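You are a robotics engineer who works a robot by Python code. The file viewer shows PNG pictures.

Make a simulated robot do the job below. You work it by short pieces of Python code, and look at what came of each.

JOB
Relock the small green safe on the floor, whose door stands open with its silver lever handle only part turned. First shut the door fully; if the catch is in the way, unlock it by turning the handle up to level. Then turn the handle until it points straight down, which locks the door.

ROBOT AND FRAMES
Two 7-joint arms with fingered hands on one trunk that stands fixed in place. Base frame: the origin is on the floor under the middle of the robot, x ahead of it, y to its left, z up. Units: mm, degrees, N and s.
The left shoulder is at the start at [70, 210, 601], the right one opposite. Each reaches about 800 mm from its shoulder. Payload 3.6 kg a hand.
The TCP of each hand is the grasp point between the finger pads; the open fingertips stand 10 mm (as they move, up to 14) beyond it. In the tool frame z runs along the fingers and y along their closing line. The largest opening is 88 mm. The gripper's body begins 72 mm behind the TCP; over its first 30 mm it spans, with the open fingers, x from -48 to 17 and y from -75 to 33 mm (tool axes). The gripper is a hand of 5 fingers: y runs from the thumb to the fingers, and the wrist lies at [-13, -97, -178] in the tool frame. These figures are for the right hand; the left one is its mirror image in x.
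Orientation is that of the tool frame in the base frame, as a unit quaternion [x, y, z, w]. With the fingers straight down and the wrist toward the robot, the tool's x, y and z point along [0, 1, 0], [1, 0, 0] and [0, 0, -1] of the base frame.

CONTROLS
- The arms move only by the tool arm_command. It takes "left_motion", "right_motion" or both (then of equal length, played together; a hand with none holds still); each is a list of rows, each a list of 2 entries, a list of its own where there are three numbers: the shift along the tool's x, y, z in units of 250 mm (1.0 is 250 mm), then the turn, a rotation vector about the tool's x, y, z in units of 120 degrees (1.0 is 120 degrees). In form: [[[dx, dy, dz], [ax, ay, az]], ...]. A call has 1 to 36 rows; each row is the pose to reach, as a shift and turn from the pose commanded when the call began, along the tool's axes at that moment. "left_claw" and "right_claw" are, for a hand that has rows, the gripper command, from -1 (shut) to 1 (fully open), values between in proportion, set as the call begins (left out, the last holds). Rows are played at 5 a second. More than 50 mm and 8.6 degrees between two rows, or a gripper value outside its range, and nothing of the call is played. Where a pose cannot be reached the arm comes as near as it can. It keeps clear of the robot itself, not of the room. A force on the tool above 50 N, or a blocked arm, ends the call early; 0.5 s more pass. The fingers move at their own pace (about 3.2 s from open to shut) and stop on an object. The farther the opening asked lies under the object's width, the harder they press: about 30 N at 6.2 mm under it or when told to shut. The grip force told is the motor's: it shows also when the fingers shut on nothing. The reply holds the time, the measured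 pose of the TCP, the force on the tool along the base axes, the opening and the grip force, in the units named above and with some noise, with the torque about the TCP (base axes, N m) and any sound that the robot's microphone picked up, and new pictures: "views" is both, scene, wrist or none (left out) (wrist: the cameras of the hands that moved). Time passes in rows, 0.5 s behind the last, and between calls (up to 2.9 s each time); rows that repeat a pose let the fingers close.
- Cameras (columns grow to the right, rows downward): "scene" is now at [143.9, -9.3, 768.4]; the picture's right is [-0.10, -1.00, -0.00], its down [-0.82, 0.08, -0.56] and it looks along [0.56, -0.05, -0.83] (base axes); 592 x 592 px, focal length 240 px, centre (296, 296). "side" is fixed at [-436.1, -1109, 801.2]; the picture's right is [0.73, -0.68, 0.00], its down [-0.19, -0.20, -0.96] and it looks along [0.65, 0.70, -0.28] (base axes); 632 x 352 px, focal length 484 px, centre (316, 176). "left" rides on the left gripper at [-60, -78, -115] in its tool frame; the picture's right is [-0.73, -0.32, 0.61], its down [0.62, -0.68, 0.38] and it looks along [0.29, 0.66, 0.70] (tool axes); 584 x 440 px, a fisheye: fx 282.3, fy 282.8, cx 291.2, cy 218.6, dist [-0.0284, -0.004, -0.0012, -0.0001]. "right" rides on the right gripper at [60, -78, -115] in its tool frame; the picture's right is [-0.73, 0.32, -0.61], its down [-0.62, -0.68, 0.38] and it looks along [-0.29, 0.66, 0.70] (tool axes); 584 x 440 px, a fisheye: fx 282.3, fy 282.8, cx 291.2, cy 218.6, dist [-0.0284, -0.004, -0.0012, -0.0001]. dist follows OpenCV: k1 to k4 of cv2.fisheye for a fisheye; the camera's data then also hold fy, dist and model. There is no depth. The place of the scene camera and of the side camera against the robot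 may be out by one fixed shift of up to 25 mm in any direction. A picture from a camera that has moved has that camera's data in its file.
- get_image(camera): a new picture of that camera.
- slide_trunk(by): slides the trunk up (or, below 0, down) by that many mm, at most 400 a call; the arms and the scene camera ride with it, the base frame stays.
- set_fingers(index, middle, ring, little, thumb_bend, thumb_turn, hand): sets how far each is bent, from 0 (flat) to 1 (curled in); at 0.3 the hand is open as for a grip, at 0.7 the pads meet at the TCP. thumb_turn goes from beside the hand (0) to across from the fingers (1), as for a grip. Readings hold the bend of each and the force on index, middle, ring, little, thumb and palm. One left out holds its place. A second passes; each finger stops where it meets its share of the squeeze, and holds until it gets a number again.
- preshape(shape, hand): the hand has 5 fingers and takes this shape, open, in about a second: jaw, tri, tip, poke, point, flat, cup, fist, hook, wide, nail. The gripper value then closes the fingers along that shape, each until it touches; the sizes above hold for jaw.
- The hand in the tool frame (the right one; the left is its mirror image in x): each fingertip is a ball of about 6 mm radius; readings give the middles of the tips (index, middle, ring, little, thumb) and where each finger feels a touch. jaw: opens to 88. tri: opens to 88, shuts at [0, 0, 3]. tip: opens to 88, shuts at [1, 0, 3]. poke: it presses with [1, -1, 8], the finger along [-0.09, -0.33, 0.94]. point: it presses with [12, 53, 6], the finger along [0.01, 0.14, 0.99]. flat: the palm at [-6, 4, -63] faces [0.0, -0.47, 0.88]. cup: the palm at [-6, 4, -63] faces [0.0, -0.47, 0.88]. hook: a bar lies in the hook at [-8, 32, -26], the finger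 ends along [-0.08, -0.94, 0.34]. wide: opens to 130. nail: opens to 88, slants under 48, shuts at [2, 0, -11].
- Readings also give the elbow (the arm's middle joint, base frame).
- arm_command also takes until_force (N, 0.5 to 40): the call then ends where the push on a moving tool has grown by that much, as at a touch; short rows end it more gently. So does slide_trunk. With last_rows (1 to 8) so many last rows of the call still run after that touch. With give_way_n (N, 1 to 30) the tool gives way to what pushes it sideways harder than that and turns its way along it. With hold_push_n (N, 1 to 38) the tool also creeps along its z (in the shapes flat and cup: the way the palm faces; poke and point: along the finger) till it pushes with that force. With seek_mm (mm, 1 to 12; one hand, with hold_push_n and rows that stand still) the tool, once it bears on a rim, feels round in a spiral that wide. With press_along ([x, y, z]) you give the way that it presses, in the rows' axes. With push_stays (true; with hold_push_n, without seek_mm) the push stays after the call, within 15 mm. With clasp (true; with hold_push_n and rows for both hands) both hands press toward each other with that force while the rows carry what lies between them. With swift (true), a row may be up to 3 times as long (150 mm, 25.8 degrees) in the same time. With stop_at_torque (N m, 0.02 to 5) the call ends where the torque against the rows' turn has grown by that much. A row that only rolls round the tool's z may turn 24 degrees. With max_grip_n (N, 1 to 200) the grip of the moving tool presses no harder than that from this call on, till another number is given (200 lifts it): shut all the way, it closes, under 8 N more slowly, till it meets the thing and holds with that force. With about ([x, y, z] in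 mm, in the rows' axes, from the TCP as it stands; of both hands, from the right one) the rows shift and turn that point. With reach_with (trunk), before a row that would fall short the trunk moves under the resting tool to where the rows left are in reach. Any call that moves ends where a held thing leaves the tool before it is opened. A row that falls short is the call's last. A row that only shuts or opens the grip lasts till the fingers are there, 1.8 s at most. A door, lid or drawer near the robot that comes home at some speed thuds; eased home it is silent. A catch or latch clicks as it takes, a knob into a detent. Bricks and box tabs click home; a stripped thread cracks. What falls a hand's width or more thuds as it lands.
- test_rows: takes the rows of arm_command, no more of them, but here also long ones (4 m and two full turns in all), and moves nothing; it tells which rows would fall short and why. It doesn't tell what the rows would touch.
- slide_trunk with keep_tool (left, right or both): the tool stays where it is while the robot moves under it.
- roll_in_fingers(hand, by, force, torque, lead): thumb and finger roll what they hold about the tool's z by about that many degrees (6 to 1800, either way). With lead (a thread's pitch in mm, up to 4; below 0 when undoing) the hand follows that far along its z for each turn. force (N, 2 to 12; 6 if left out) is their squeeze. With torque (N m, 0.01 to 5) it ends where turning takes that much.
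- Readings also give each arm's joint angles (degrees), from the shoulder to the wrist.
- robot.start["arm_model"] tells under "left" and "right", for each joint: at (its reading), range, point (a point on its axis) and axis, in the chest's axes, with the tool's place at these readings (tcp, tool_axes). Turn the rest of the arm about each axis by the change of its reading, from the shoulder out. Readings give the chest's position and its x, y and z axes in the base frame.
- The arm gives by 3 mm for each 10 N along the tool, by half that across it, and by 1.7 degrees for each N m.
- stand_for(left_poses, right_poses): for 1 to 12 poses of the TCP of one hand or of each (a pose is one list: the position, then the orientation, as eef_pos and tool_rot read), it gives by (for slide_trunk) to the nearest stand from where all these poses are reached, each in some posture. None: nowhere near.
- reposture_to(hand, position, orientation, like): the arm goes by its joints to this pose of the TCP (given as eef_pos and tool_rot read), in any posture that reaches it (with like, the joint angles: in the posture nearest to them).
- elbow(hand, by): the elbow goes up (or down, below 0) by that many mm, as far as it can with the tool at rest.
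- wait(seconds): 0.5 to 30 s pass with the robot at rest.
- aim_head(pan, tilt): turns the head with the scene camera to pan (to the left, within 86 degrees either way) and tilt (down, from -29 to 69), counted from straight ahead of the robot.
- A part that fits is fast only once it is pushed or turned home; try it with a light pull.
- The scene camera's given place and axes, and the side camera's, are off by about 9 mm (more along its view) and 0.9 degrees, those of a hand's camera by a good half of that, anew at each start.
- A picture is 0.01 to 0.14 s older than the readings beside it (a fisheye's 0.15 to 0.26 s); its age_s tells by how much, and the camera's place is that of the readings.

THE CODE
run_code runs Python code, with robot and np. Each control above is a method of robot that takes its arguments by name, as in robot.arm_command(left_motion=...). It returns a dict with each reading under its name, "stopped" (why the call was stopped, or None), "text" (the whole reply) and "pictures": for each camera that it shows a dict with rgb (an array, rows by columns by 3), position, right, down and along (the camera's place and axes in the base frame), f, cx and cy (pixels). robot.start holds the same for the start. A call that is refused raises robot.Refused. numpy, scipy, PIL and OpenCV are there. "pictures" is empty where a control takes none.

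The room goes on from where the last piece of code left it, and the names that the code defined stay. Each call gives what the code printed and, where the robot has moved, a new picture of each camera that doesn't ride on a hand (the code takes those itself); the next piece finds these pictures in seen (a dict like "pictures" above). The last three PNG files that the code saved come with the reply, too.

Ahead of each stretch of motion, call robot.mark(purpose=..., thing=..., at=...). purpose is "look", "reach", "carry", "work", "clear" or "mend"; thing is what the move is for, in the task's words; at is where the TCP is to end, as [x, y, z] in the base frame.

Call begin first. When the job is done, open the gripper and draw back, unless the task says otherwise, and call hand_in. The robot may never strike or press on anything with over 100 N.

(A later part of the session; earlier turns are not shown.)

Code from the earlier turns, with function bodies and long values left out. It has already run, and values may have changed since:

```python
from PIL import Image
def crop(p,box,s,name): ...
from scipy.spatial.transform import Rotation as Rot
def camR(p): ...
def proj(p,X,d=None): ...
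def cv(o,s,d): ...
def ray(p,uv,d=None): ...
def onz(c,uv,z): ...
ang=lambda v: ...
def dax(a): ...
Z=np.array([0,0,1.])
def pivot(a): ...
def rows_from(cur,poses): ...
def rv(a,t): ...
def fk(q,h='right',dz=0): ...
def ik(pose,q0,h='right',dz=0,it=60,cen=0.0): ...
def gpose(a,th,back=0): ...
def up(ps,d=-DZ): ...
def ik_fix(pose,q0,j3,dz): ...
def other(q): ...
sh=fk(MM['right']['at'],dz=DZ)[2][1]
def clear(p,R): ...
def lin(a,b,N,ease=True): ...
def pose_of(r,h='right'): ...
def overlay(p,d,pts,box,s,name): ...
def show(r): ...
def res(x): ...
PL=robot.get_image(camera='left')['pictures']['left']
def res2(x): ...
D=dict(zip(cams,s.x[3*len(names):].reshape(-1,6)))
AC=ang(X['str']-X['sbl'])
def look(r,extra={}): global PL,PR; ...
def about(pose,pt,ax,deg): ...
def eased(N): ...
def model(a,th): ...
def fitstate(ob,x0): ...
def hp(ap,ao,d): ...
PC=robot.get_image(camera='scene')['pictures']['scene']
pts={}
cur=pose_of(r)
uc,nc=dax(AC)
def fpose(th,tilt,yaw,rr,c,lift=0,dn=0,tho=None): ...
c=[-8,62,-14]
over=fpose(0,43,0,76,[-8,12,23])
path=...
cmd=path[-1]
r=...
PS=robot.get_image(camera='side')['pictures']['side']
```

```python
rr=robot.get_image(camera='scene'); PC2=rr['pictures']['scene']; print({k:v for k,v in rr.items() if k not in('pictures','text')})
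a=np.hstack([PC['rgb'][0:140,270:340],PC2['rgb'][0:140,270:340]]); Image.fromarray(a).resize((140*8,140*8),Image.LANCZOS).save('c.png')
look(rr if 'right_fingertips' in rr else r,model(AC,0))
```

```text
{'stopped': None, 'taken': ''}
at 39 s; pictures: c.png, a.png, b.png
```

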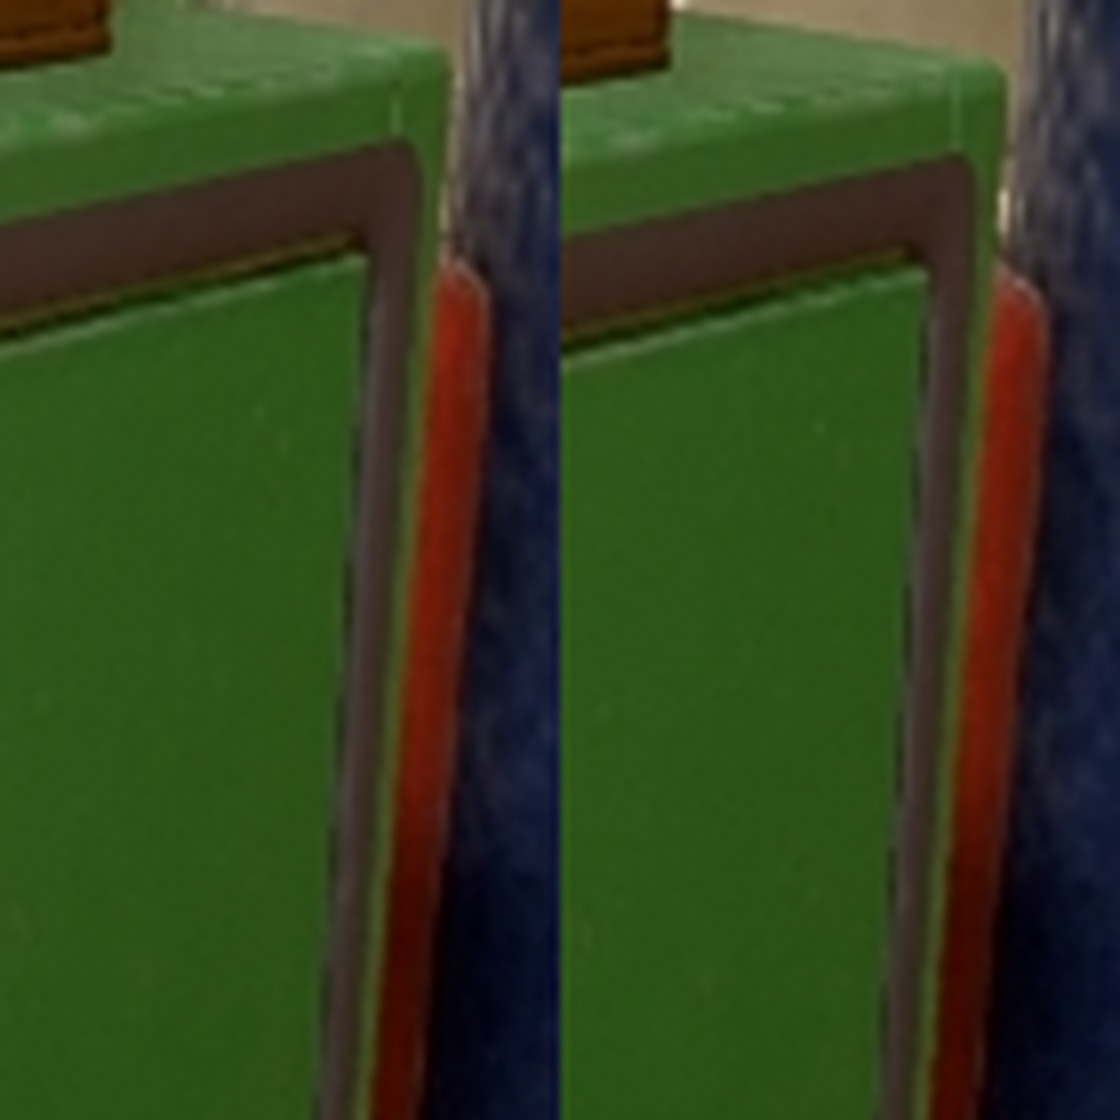

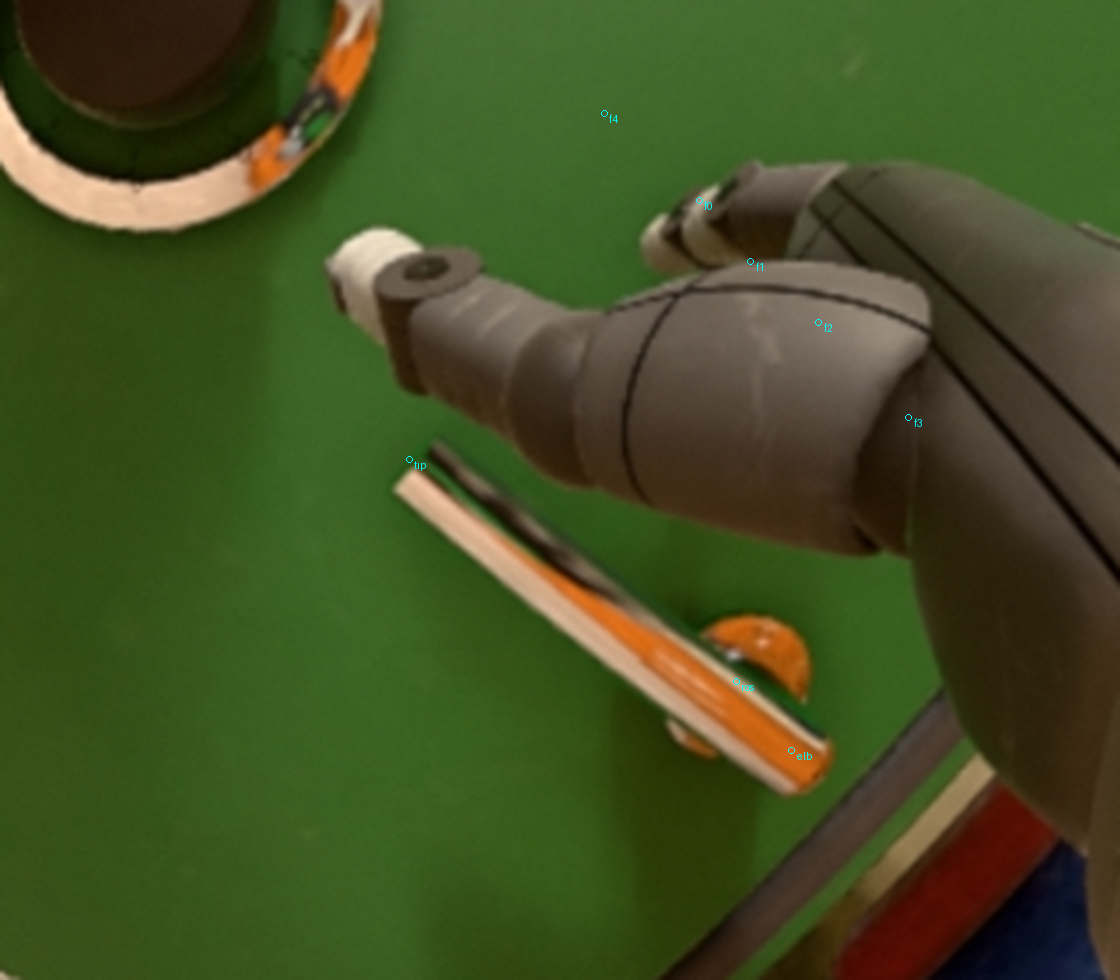

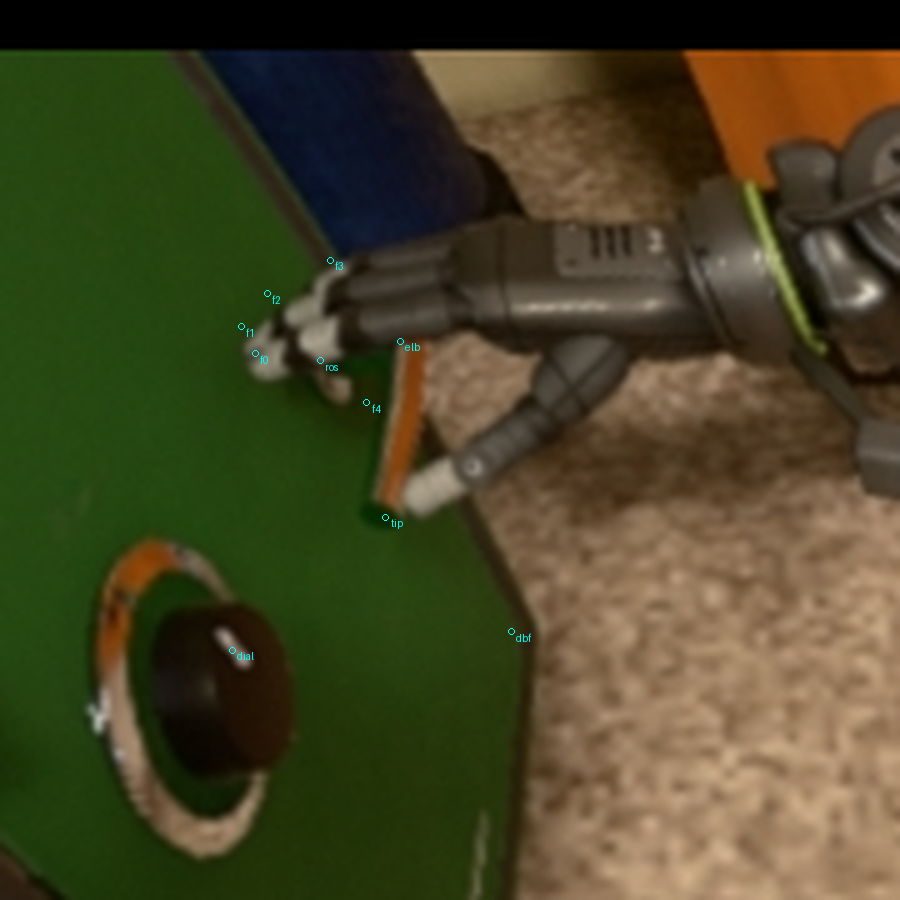

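```python
c=[-8,59,-19]
def tp(th,lift=-7,dn=2): return fpose(th,45+13*max(0,th-15)/80,7*th/95,74,c,lift=lift,dn=dn)
path=lin(cmd,tp(0,lift=8,dn=0),4)
r=robot.arm_command(right_motion=rows_from(cmd,path)); show(r); cmd=path[-1]
if not r['stopped']:
    robot.mark(purpose='work',thing='silver lever handle',at=list(map(float,tp(90)[0])))
    path=[tp(0,lift=1,dn=0),tp(1,lift=-5,dn=1)]+[tp(t_) for t_ in[6,12,18,24,30,36,42]]
    r=robot.arm_command(right_motion=rows_from(cmd,path),until_force=33); show(r); cmd=path[-1]; print(cmd[0])
look(r,model(AC,40))
PS=robot.get_image(camera='side')['pictures']['side']; overlay(PS,D['side'],model(AC,40),(270,100,420,280),6,'c.png')
```

```text
t 41.5 stopped None
  right_eef_pos [717.3, -71.0, 225.7]
  right_tool_rot [0.352, 0.856, 0.35, 0.142]
  right_wrist_force [-0.1, -0.1, -0.2]
  right_torque [0.03, 0.0, 0.0]
  right_finger_gap 0.0
  right_finger_force 0.0
  right_shape flat
  right_bend [0.0, 0.0, 0.0, 0.01, 0.32, 0.0]
  right_finger forces [0.0, 0.0, 0.1, 0.0, 0.0, 0.0]
  right_fingertips [[10.4, 81.3, -21.4], [-8.6, 88.6, -15.7], [-28.3, 82.3, -19.6], [-45.9, 62.6, -29.7], [34.7, 48.4, -38.5]]
  right_joint angles [52.6, 22.8, -48.1, 58.7, -64.2, 24.4, 111.2]
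  right_elbow [312.9, -309.4, 302.6]
  right joints allow a turn about the tool's z of [10.0, -40.0]
  trunk travel left (down, up) [0.0, 940.0]
  chest position [0.4, 0.7, 464.0]
t 45.7 stopped None
  right_eef_pos [758.1, -113.7, 185.5]
  right_tool_rot [0.194, 0.867, 0.177, 0.424]
  right_wrist_force [-7.9, 6.3, 15.7]
  right_torque [0.58, -0.22, 0.37]
  right_finger_gap 0.0
  right_finger_force 0.0
  right_shape flat
  right_bend [0.0, 0.0, 0.0, 0.0, 0.7, 0.0]
  right_finger forces [13.3, 4.4, 0.1, 1.0, 0.0, 0.0]
  right_fingertips [[9.7, 83.2, -22.5], [-8.6, 88.6, -15.7], [-27.8, 83.4, -22.9], [-46.8, 64.1, -31.1], [34.3, 47.8, -40.2]]
  right_touch [[9.4, 75.3, -27.1], [-8.8, 72.7, -27.2], None, [-45.7, 63.1, -26.3], None]
  right_joint angles [51.3, 15.5, -37.3, 44.4, -67.3, 27.9, 58.8]
  right_elbow [319.1, -273.4, 291.9]
  right joints allow a turn about the tool's z of [50.0, -40.0]
  trunk travel left (down, up) [0.0, 940.0]
  chest position [-1.1, -0.1, 463.4]
[ 761.81 -115.45  176.85]
at 46 s; pictures: scene, side, a.png, b.png, c.png
```

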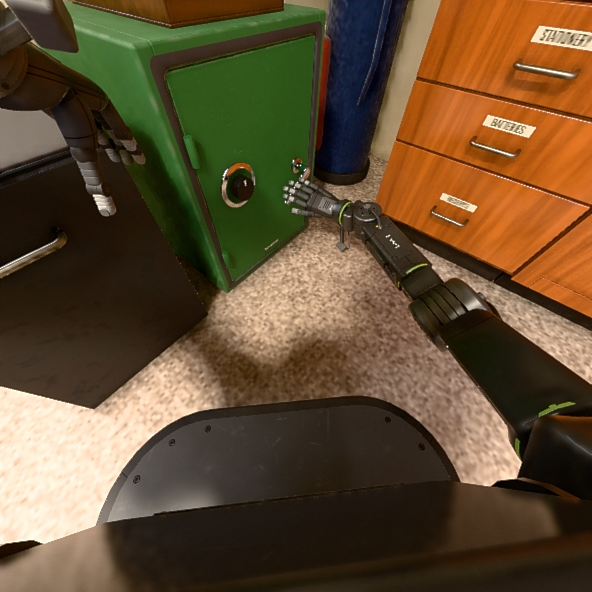

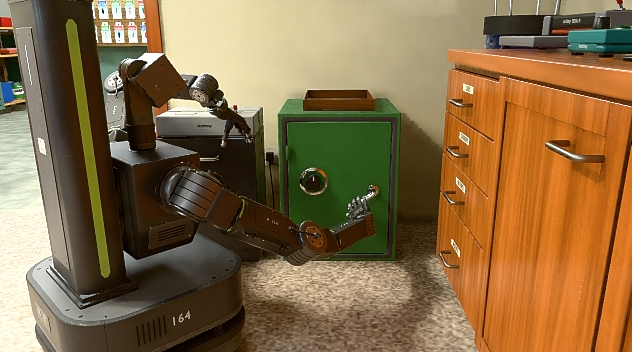

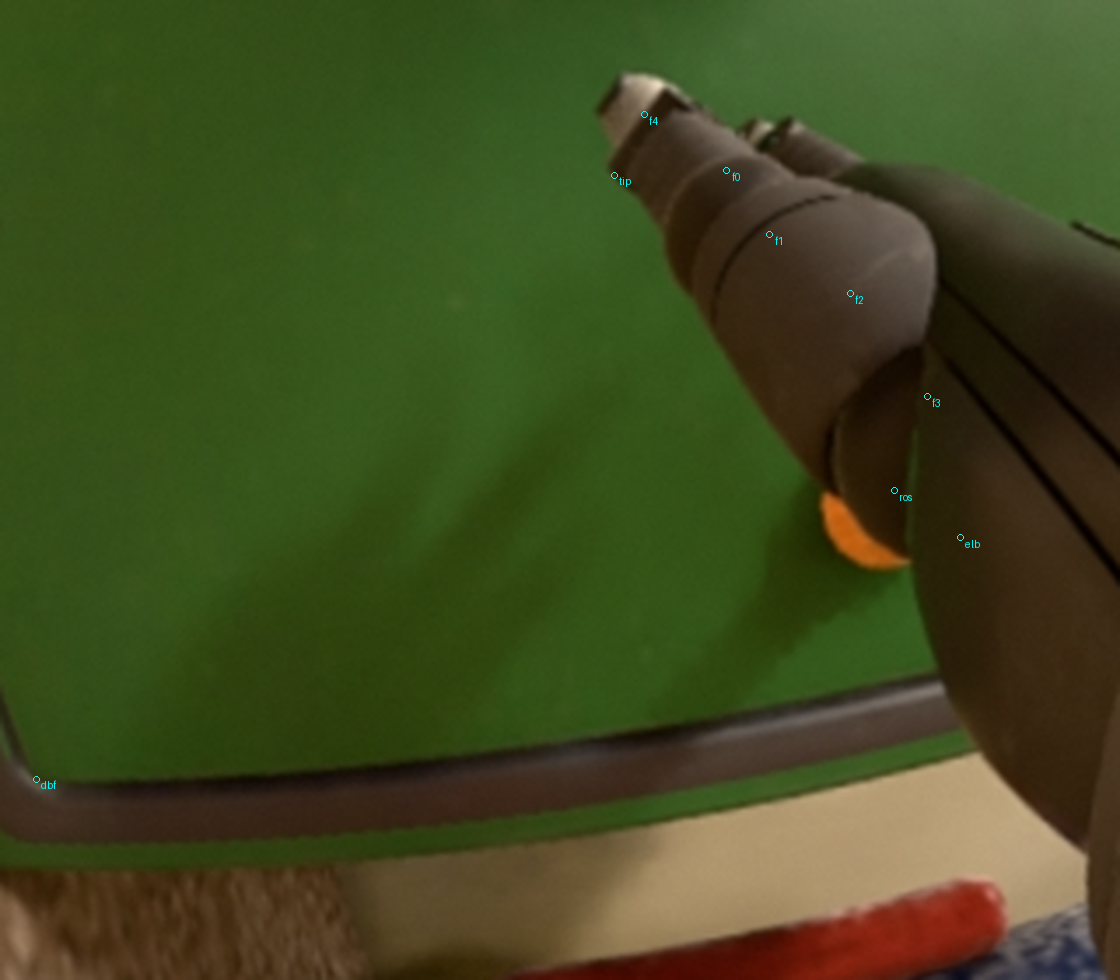

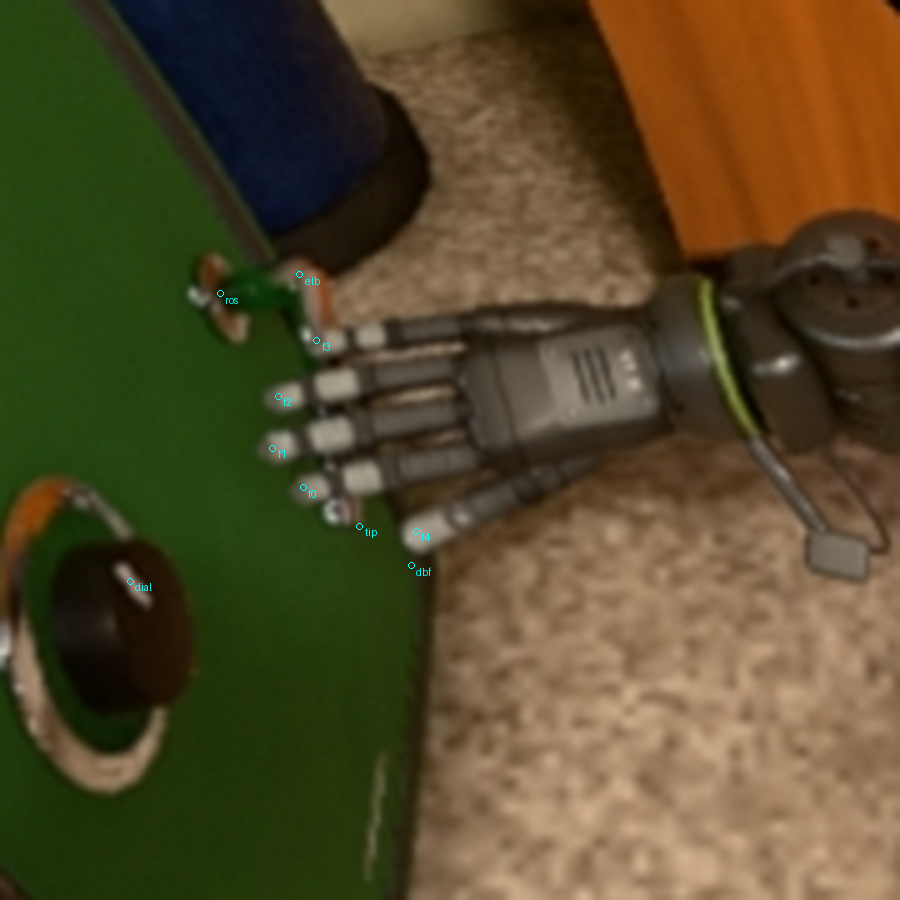

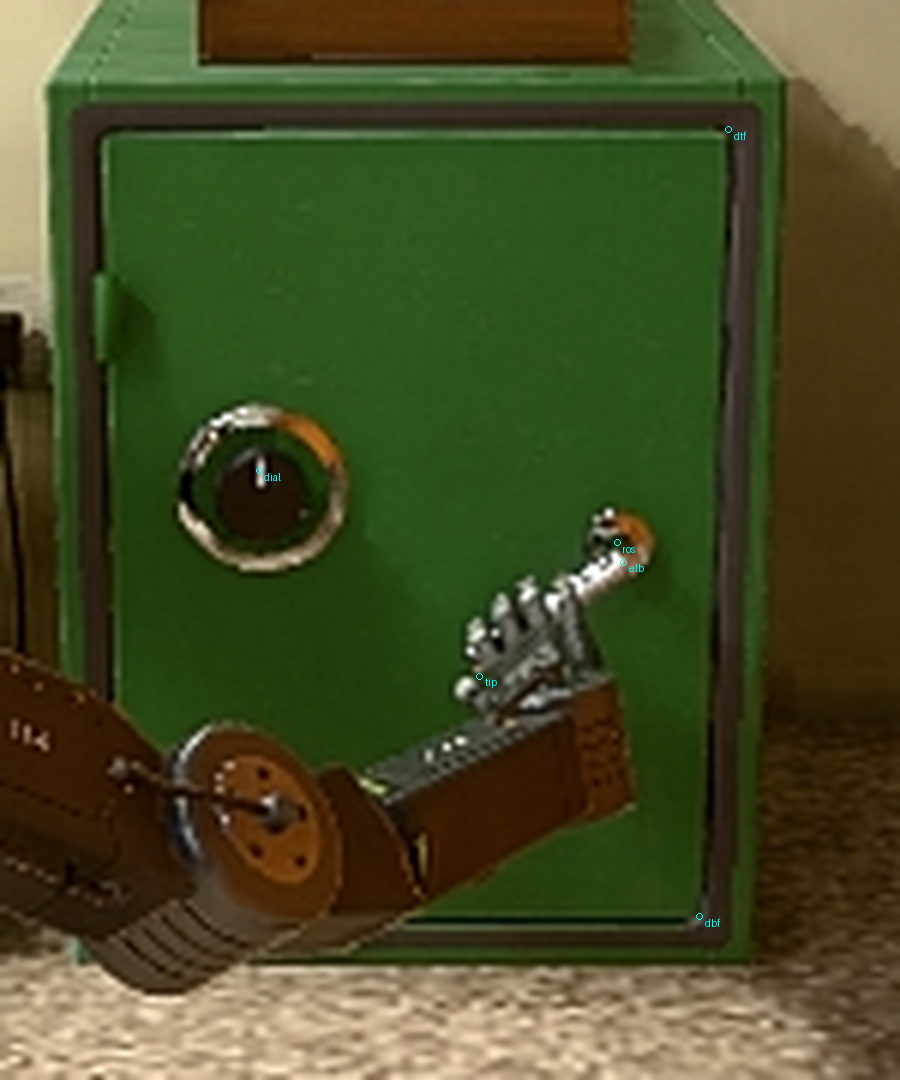

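```python
ths=[48,54,60,66,72,78,83,88]
path=[tp(t_,lift=-7-5*min(1,(i+1)/5),dn=2+5*min(1,(i+1)/6)) for i,t_ in enumerate(ths)]
more=[tp(t_,lift=-12,dn=7) for t_ in[92,96,100]]
t=robot.test_rows(right_motion=rows_from(cmd,path+more))['text']; print(np.round([np.linalg.norm(p+R@[-13,-97,-178]-sh) for p,R in path+more]),t[:300])
if not t.startswith('every'):
    def tp(th,lift=-7,dn=2): return fpose(th,49.4+13*(th-42)/53,3.1+6*(th-42)/53,74,c,lift=lift,dn=dn)
    path=[tp(t_,lift=-7-5*min(1,(i+1)/5),dn=2+5*min(1,(i+1)/6)) for i,t_ in enumerate(ths)]
    more=[tp(t_,lift=-12,dn=7) for t_ in[92,96,100]]
    t=robot.test_rows(right_motion=rows_from(cmd,path+more))['text']; print(np.round([np.linalg.norm(p+R@[-13,-97,-178]-sh) for p,R in path+more]),t[:300])
assert t.startswith('every')
r=robot.arm_command(right_motion=rows_from(cmd,path),until_force=24); show(r); cmd=path[-1]; print(cmd[0])
look(r,model(AC,90))
PS=robot.get_image(camera='side')['pictures']['side']; overlay(PS,D['side'],model(AC,90),(330,165,410,255),10,'c.png')
```

```text
[583. 586. 589. 592. 595. 597. 599. 601. 602. 604. 605.] right hand would fall short: row 11 (row 11: the arm is stretched; short by 8.0 mm and 4.0 degrees; no clear posture reaches the last pose from here; with reach_with the robot looks for a place from which the rows are in reach)
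right fingertips at the last pose, as now bent (base frame): [[822.0, -1
[582. 584. 585. 587. 589. 590. 591. 592. 593. 594. 595.] every row is in reach
right fingertips at the last pose, as now bent (base frame): [[824.0, -104.0, 181.0], [833.0, -96.0, 199.0], [826.0, -95.0, 218.0], [810.0, -104.0, 240.0], [796.0, -136.0, 165.0]]
t 49.8 stopped None
  right_eef_pos [806.5, -166.6, 197.1]
  right_tool_rot [0.045, 0.745, -0.114, 0.656]
  right_wrist_force [-16.0, 11.4, 4.1]
  right_torque [0.26, 0.01, 1.01]
  right_finger_gap 80.6
  right_finger_force 0.0
  right_shape flat
  right_bend [0.03, 0.0, 0.03, 0.0, 0.7, 0.0]
  right_finger forces [11.6, 2.9, 0.7, 4.6, 0.0, 0.1]
  right_fingertips [[10.3, 78.9, -18.1], [-9.0, 89.3, -17.1], [-27.6, 80.5, -18.2], [-46.3, 65.2, -32.9], [34.3, 47.8, -40.2]]
  right_touch [[9.2, 67.5, -26.8], [-8.8, 63.3, -29.2], [-26.2, 61.8, -30.1], [-45.5, 58.5, -34.2], None]
  right_joint angles [53.0, 8.7, -27.1, 34.2, -72.4, 16.6, 5.5]
  right_elbow [332.4, -241.6, 300.3]
  right joints allow a turn about the tool's z of [20.0, 0.0]
  trunk travel left (down, up) [0.0, 940.0]
  chest position [0.4, 0.6, 463.0]
[ 811.08 -171.39  197.21]
at 50 s; pictures: scene, side, a.png, b.png, c.png
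```

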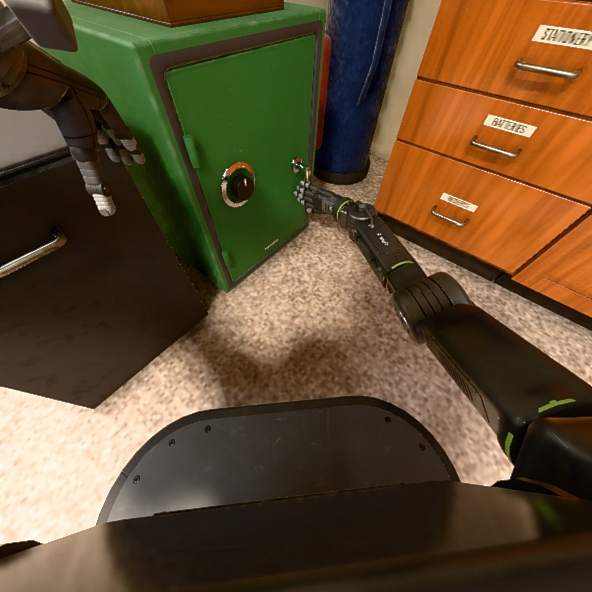

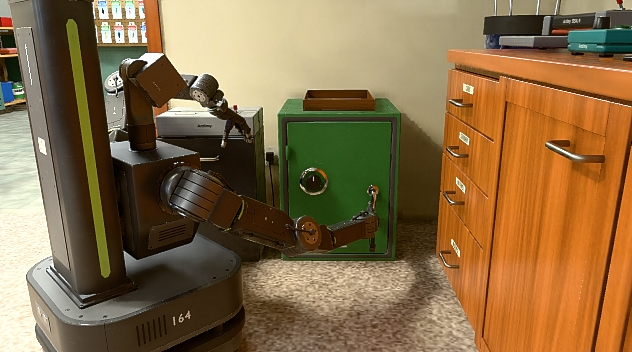

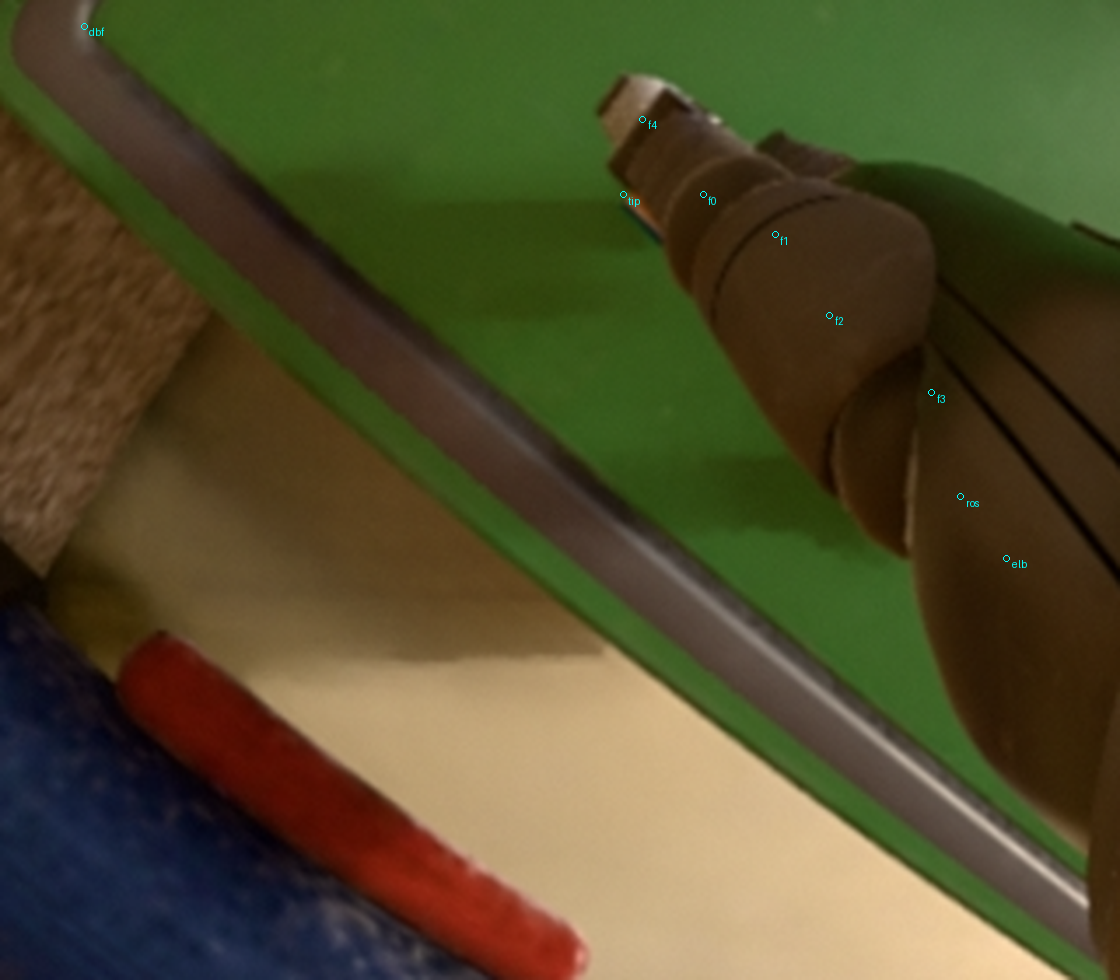

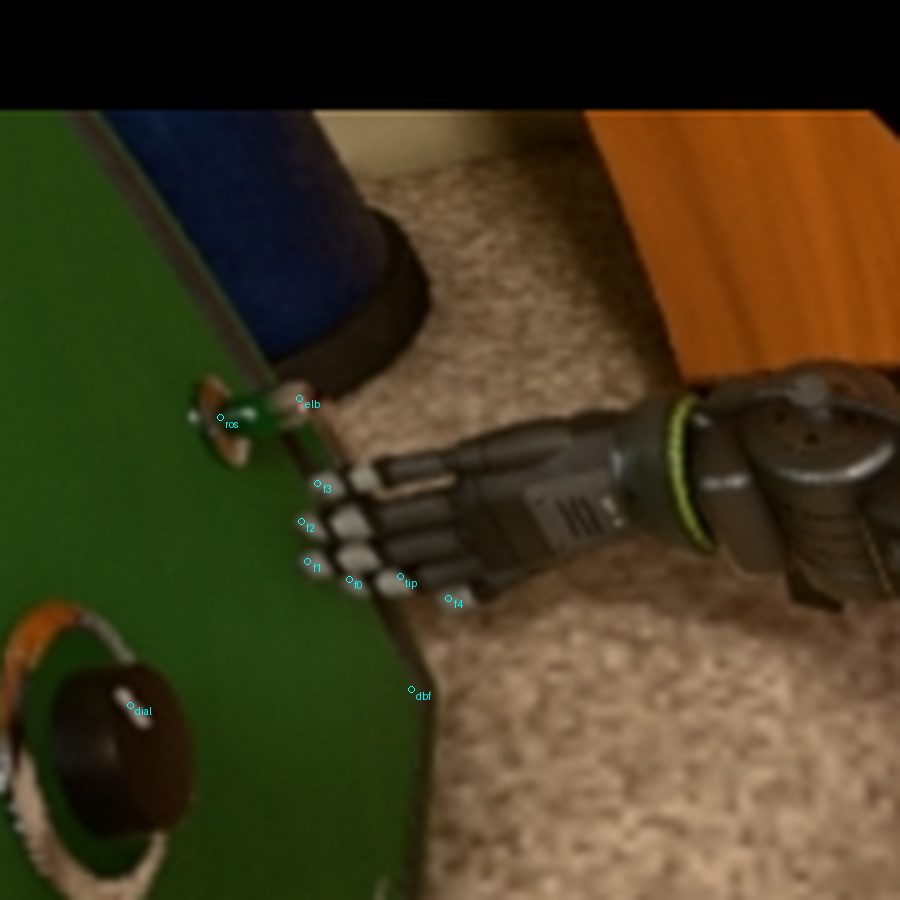

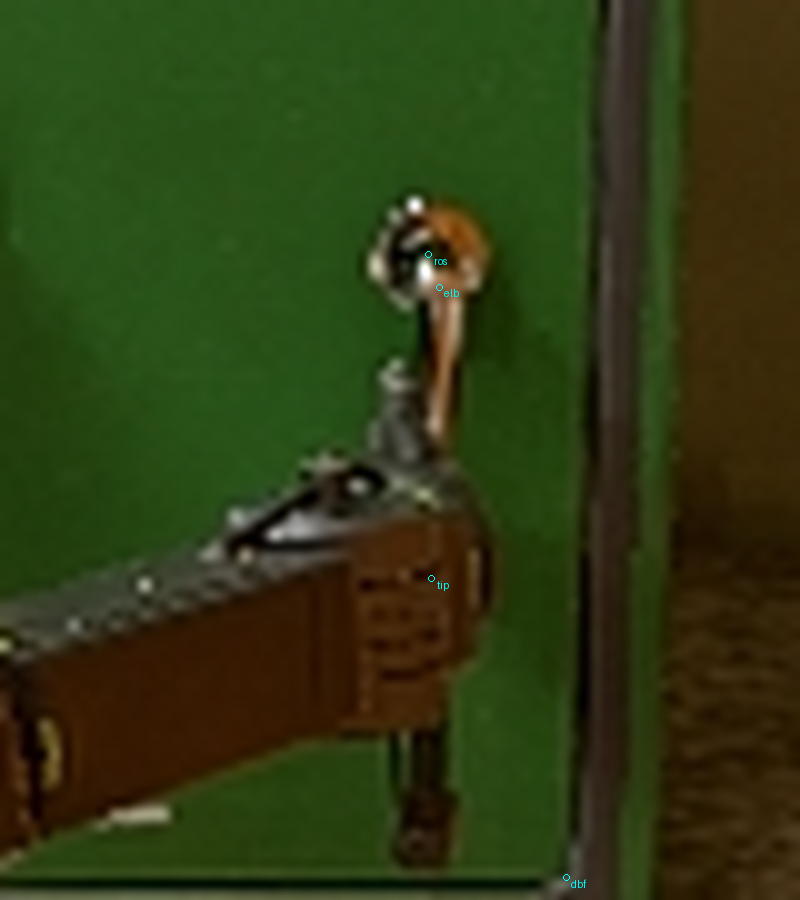

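```python
def touches(r):
    c_=pose_of(r)
    for tt in r.get('right_touch',[]):
        if tt is not None:
            w=c_[0]+c_[1]@np.array(tt)-pivot(AC); print(np.round([w@uc,w@nc,w[2]],1))
touches(r)
path=[tp(t_,lift=-12,dn=7) for t_ in[89,90,91,92]]
r=robot.arm_command(right_motion=rows_from(cmd,path),until_force=7); show(r); cmd=path[-1]; print(cmd[0]); touches(r)
look(r,model(AC,90))
PS=robot.get_image(camera='side')['pictures']['side']; overlay(PS,D['side'],model(AC,90),(330,165,410,255),10,'c.png')
```

```text
[-10.6   5.8 -91.4]
[ -9.8   3.8 -72.9]
[ -9.1   4.8 -55.5]
[-10.    2.8 -35.6]
t 51.6 stopped None
  right_eef_pos [809.4, -170.9, 200.3]
  right_tool_rot [0.038, 0.726, -0.139, 0.672]
  right_wrist_force [-17.1, 11.2, 2.8]
  right_torque [0.28, 0.19, 1.06]
  right_finger_gap 0.0
  right_finger_force 0.1
  right_shape flat
  right_bend [0.0, 0.0, 0.0, 0.0, 0.7, 0.0]
  right_finger forces [14.8, 0.0, 1.3, 2.7, 0.0, 0.1]
  right_fingertips [[9.9, 81.7, -22.9], [-8.5, 92.8, -21.8], [-27.2, 83.1, -21.2], [-46.8, 65.1, -34.2], [34.3, 47.8, -40.2]]
  right_touch [[10.8, 69.3, -32.1], None, [-26.7, 63.0, -33.8], [-45.9, 60.3, -34.0], None]
  right_joint angles [53.0, 7.1, -23.0, 32.8, -71.3, 16.0, -3.3]
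  right_elbow [328.1, -234.9, 299.0]
  right joints allow a turn about the tool's z of [10.0, 0.0]
  trunk travel left (down, up) [0.0, 940.0]
  chest position [0.5, 0.5, 463.0]
[ 813.76 -175.14  201.65]
[ -9.    4.5 -94. ]
[ -8.3   4.3 -55.9]
[ -7.7   5.  -36.5]
at 52 s; pictures: scene, side, a.png, b.png, c.png
```

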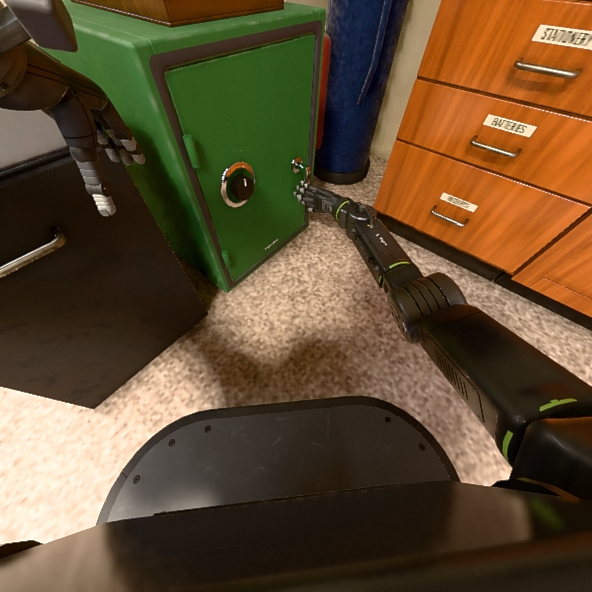

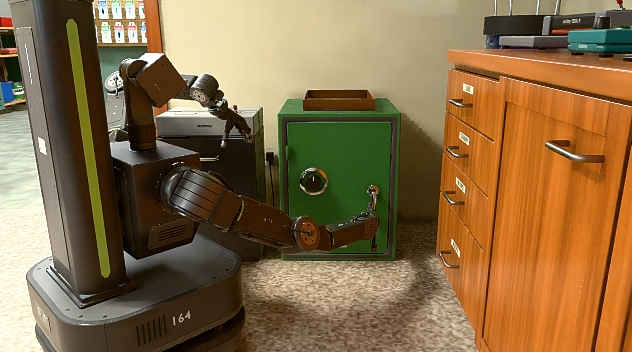

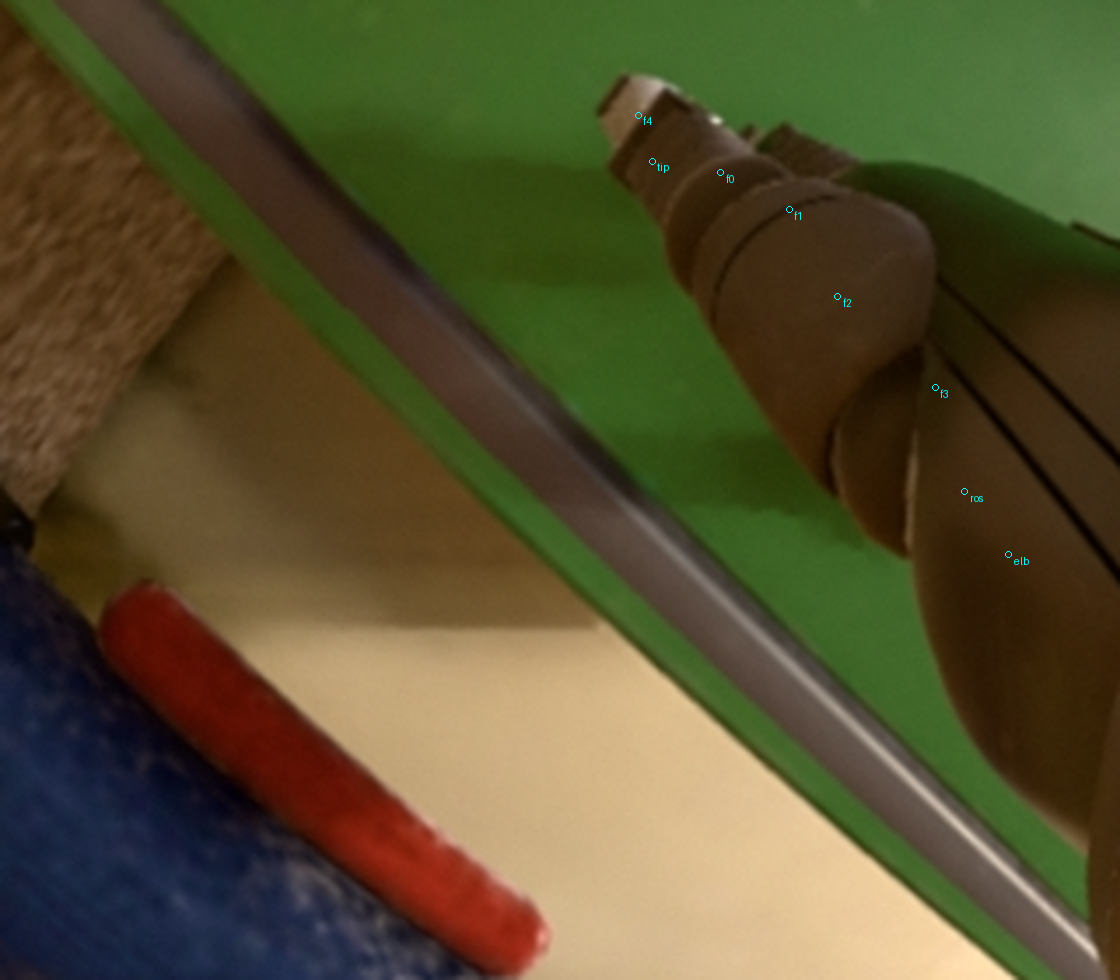

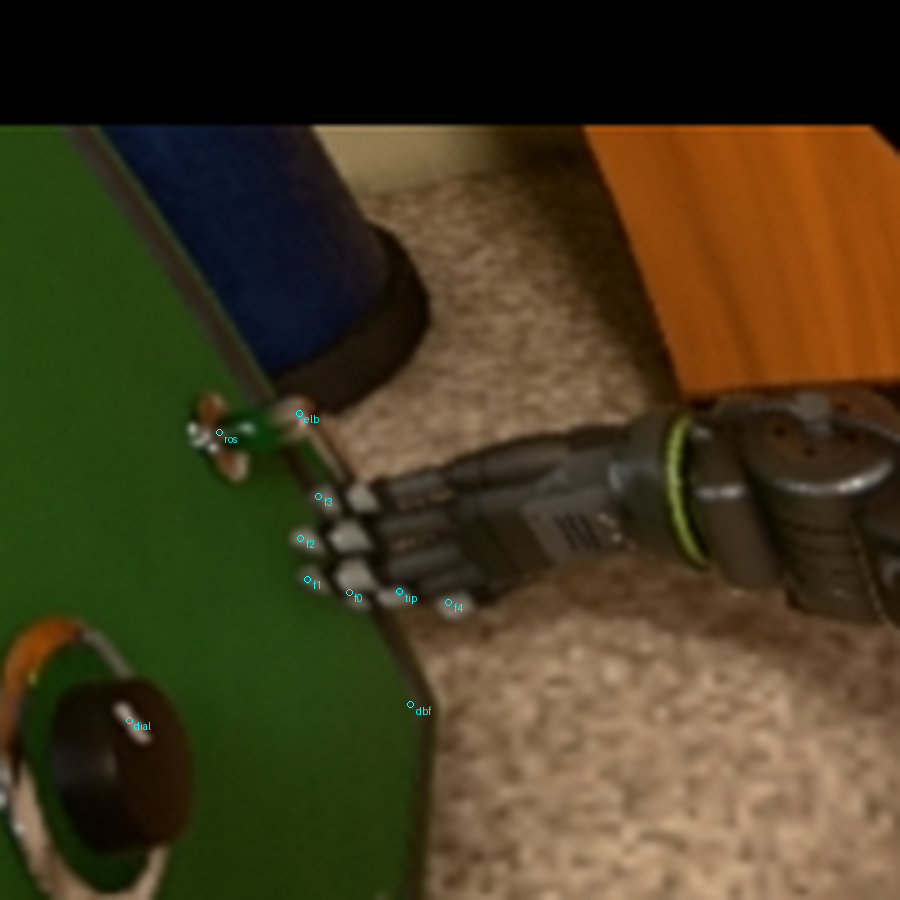

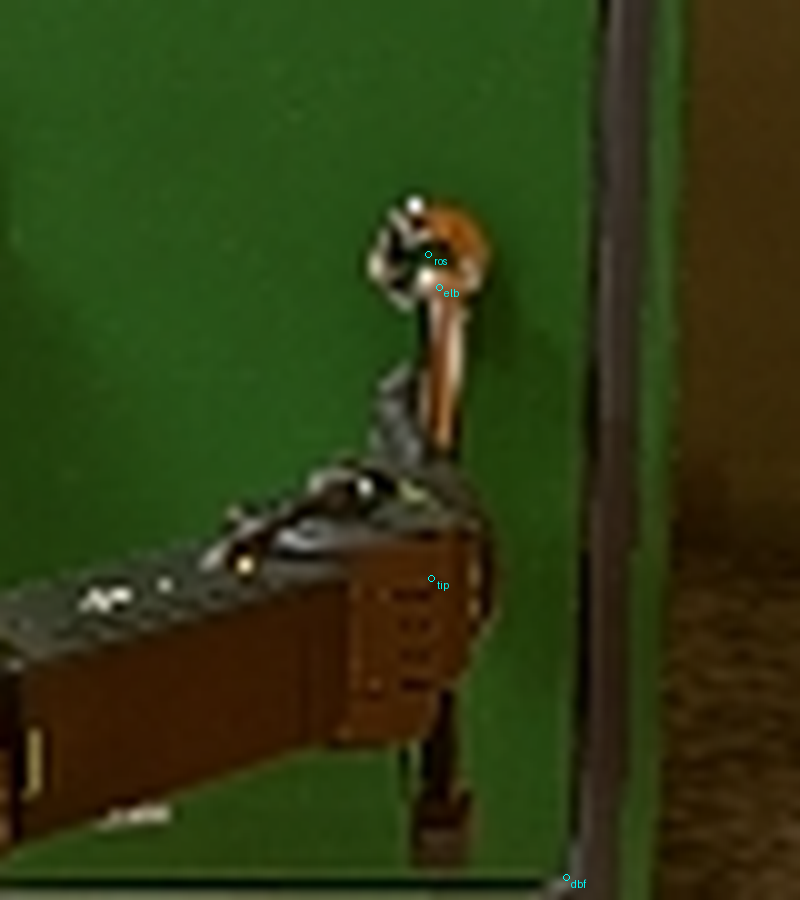

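```python
p1=tp(91,lift=-3,dn=7); p2=tp(90,lift=8,dn=5); end=(p2[0]+np.array([-150,-55,45]),p2[1])
path=[p1,p2]+lin(p2,end,7)
t=robot.test_rows(right_motion=rows_from(cmd,path))['text']; print(t[:200])
assert t.startswith('every')
robot.mark(purpose='clear',thing='silver lever handle',at=list(map(float,end[0])))
r=robot.arm_command(right_motion=rows_from(cmd,path)); show(r); cmd=path[-1]
m=model(AC,90)
PR=robot.get_image(camera='right')['pictures']['right']; overlay(PR,D['right'],m,(0,0,584,440),2,'a.png')
PC3=robot.get_image(camera='scene')['pictures']['scene']; overlay(PC3,D['scene'],m,(140,0,350,300),4,'b.png')
PS=robot.get_image(camera='side')['pictures']['side']; overlay(PS,D['side'],m,(330,165,410,255),10,'c.png')
```

```text
every row is in reach
right fingertips at the last pose, as now bent (base frame): [[646.0, -134.0, 227.0], [651.0, -123.0, 244.0], [652.0, -130.0, 263.0], [637.0, -141.0, 286.0], [618.0, -165.0, 209.
t 54.1 stopped None
  right_eef_pos [646.1, -219.2, 246.8]
  right_tool_rot [0.053, 0.732, -0.144, 0.663]
  right_wrist_force [0.3, -0.3, -0.3]
  right_torque [0.01, -0.02, 0.03]
  right_finger_gap 0.0
  right_finger_force 0.0
  right_shape flat
  right_bend [0.0, 0.0, 0.0, 0.0, 0.7, 0.0]
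  right_finger forces [0.0, 0.1, 0.0, 0.1, 0.1, 0.0]
  right_fingertips [[10.4, 81.7, -21.4], [-8.8, 89.0, -16.3], [-27.1, 82.3, -19.8], [-45.2, 64.2, -30.2], [34.9, 46.9, -39.7]]
  right_joint angles [67.6, 56.1, -92.9, 102.1, -33.1, -29.3, 18.4]
  right_elbow [250.5, -449.2, 387.5]
  right joints allow a turn about the tool's z of [150.0, -130.0]
  trunk travel left (down, up) [0.0, 940.0]
  chest position [1.1, -0.4, 463.8]
at 54 s; pictures: scene, side, a.png, b.png, c.png
```

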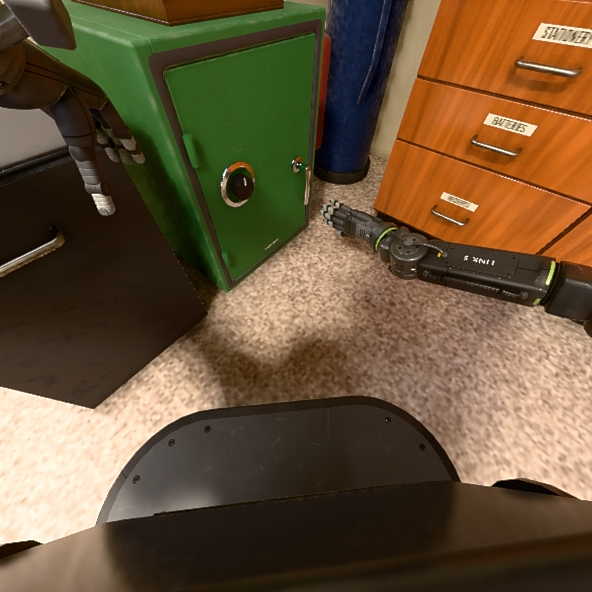

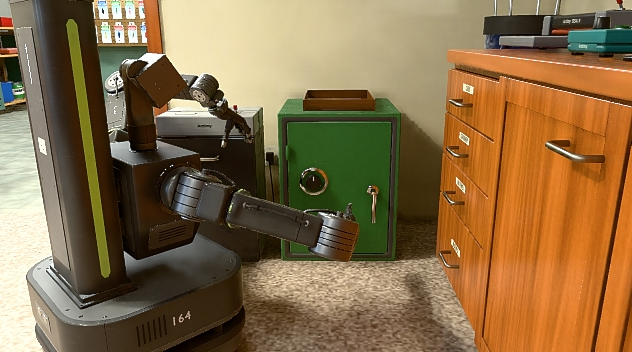

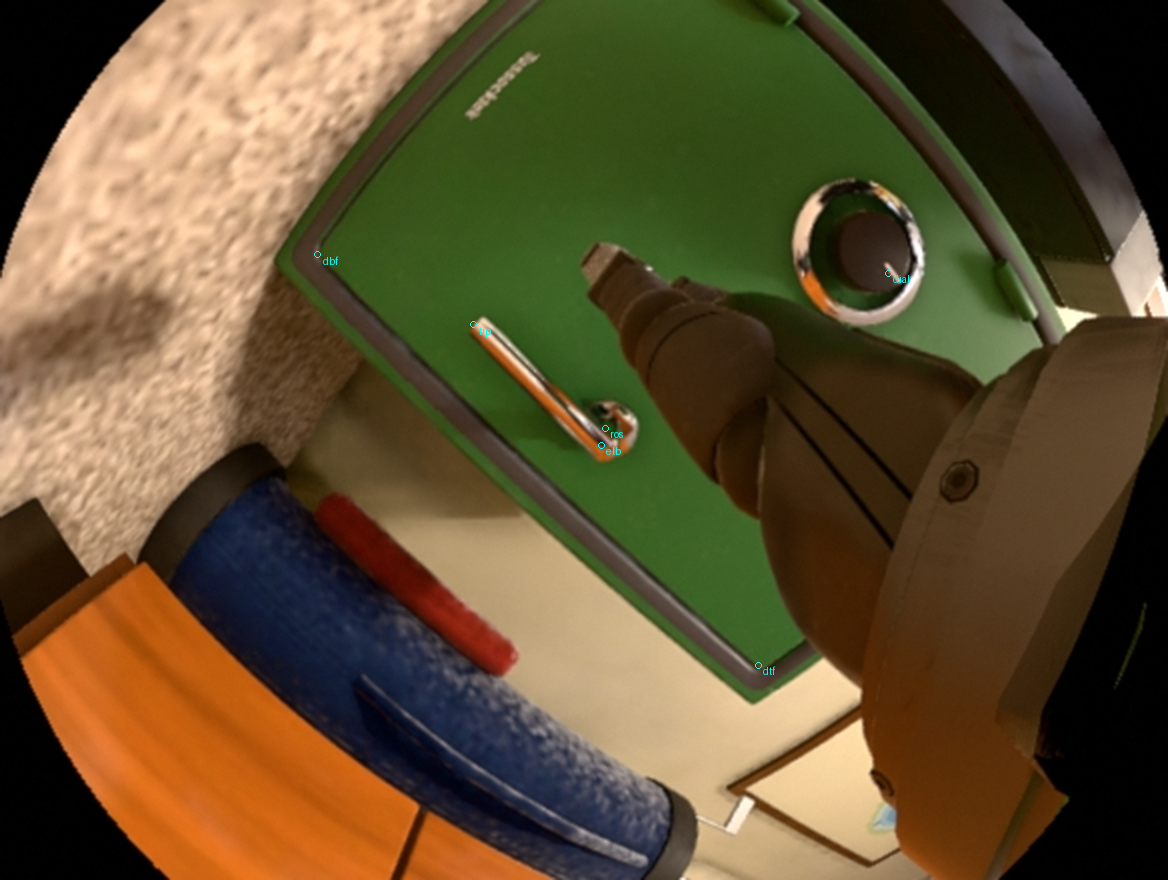

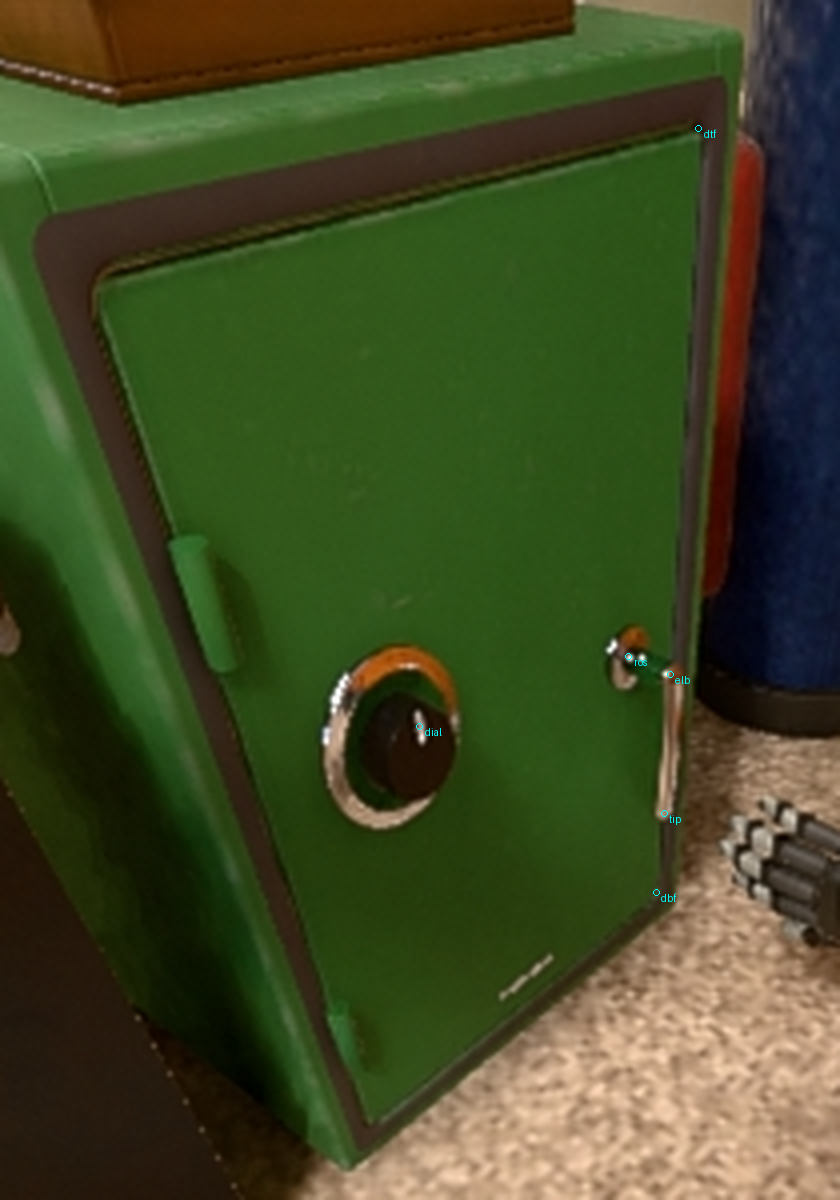

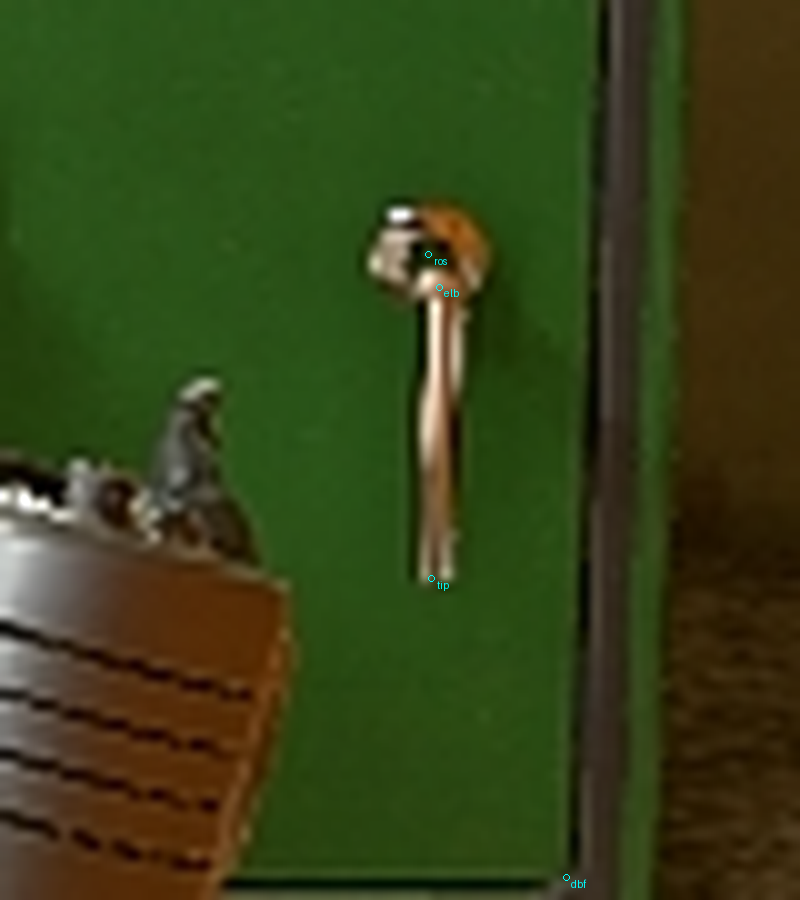

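Request:
hand_in()

```text
Handed in.
```

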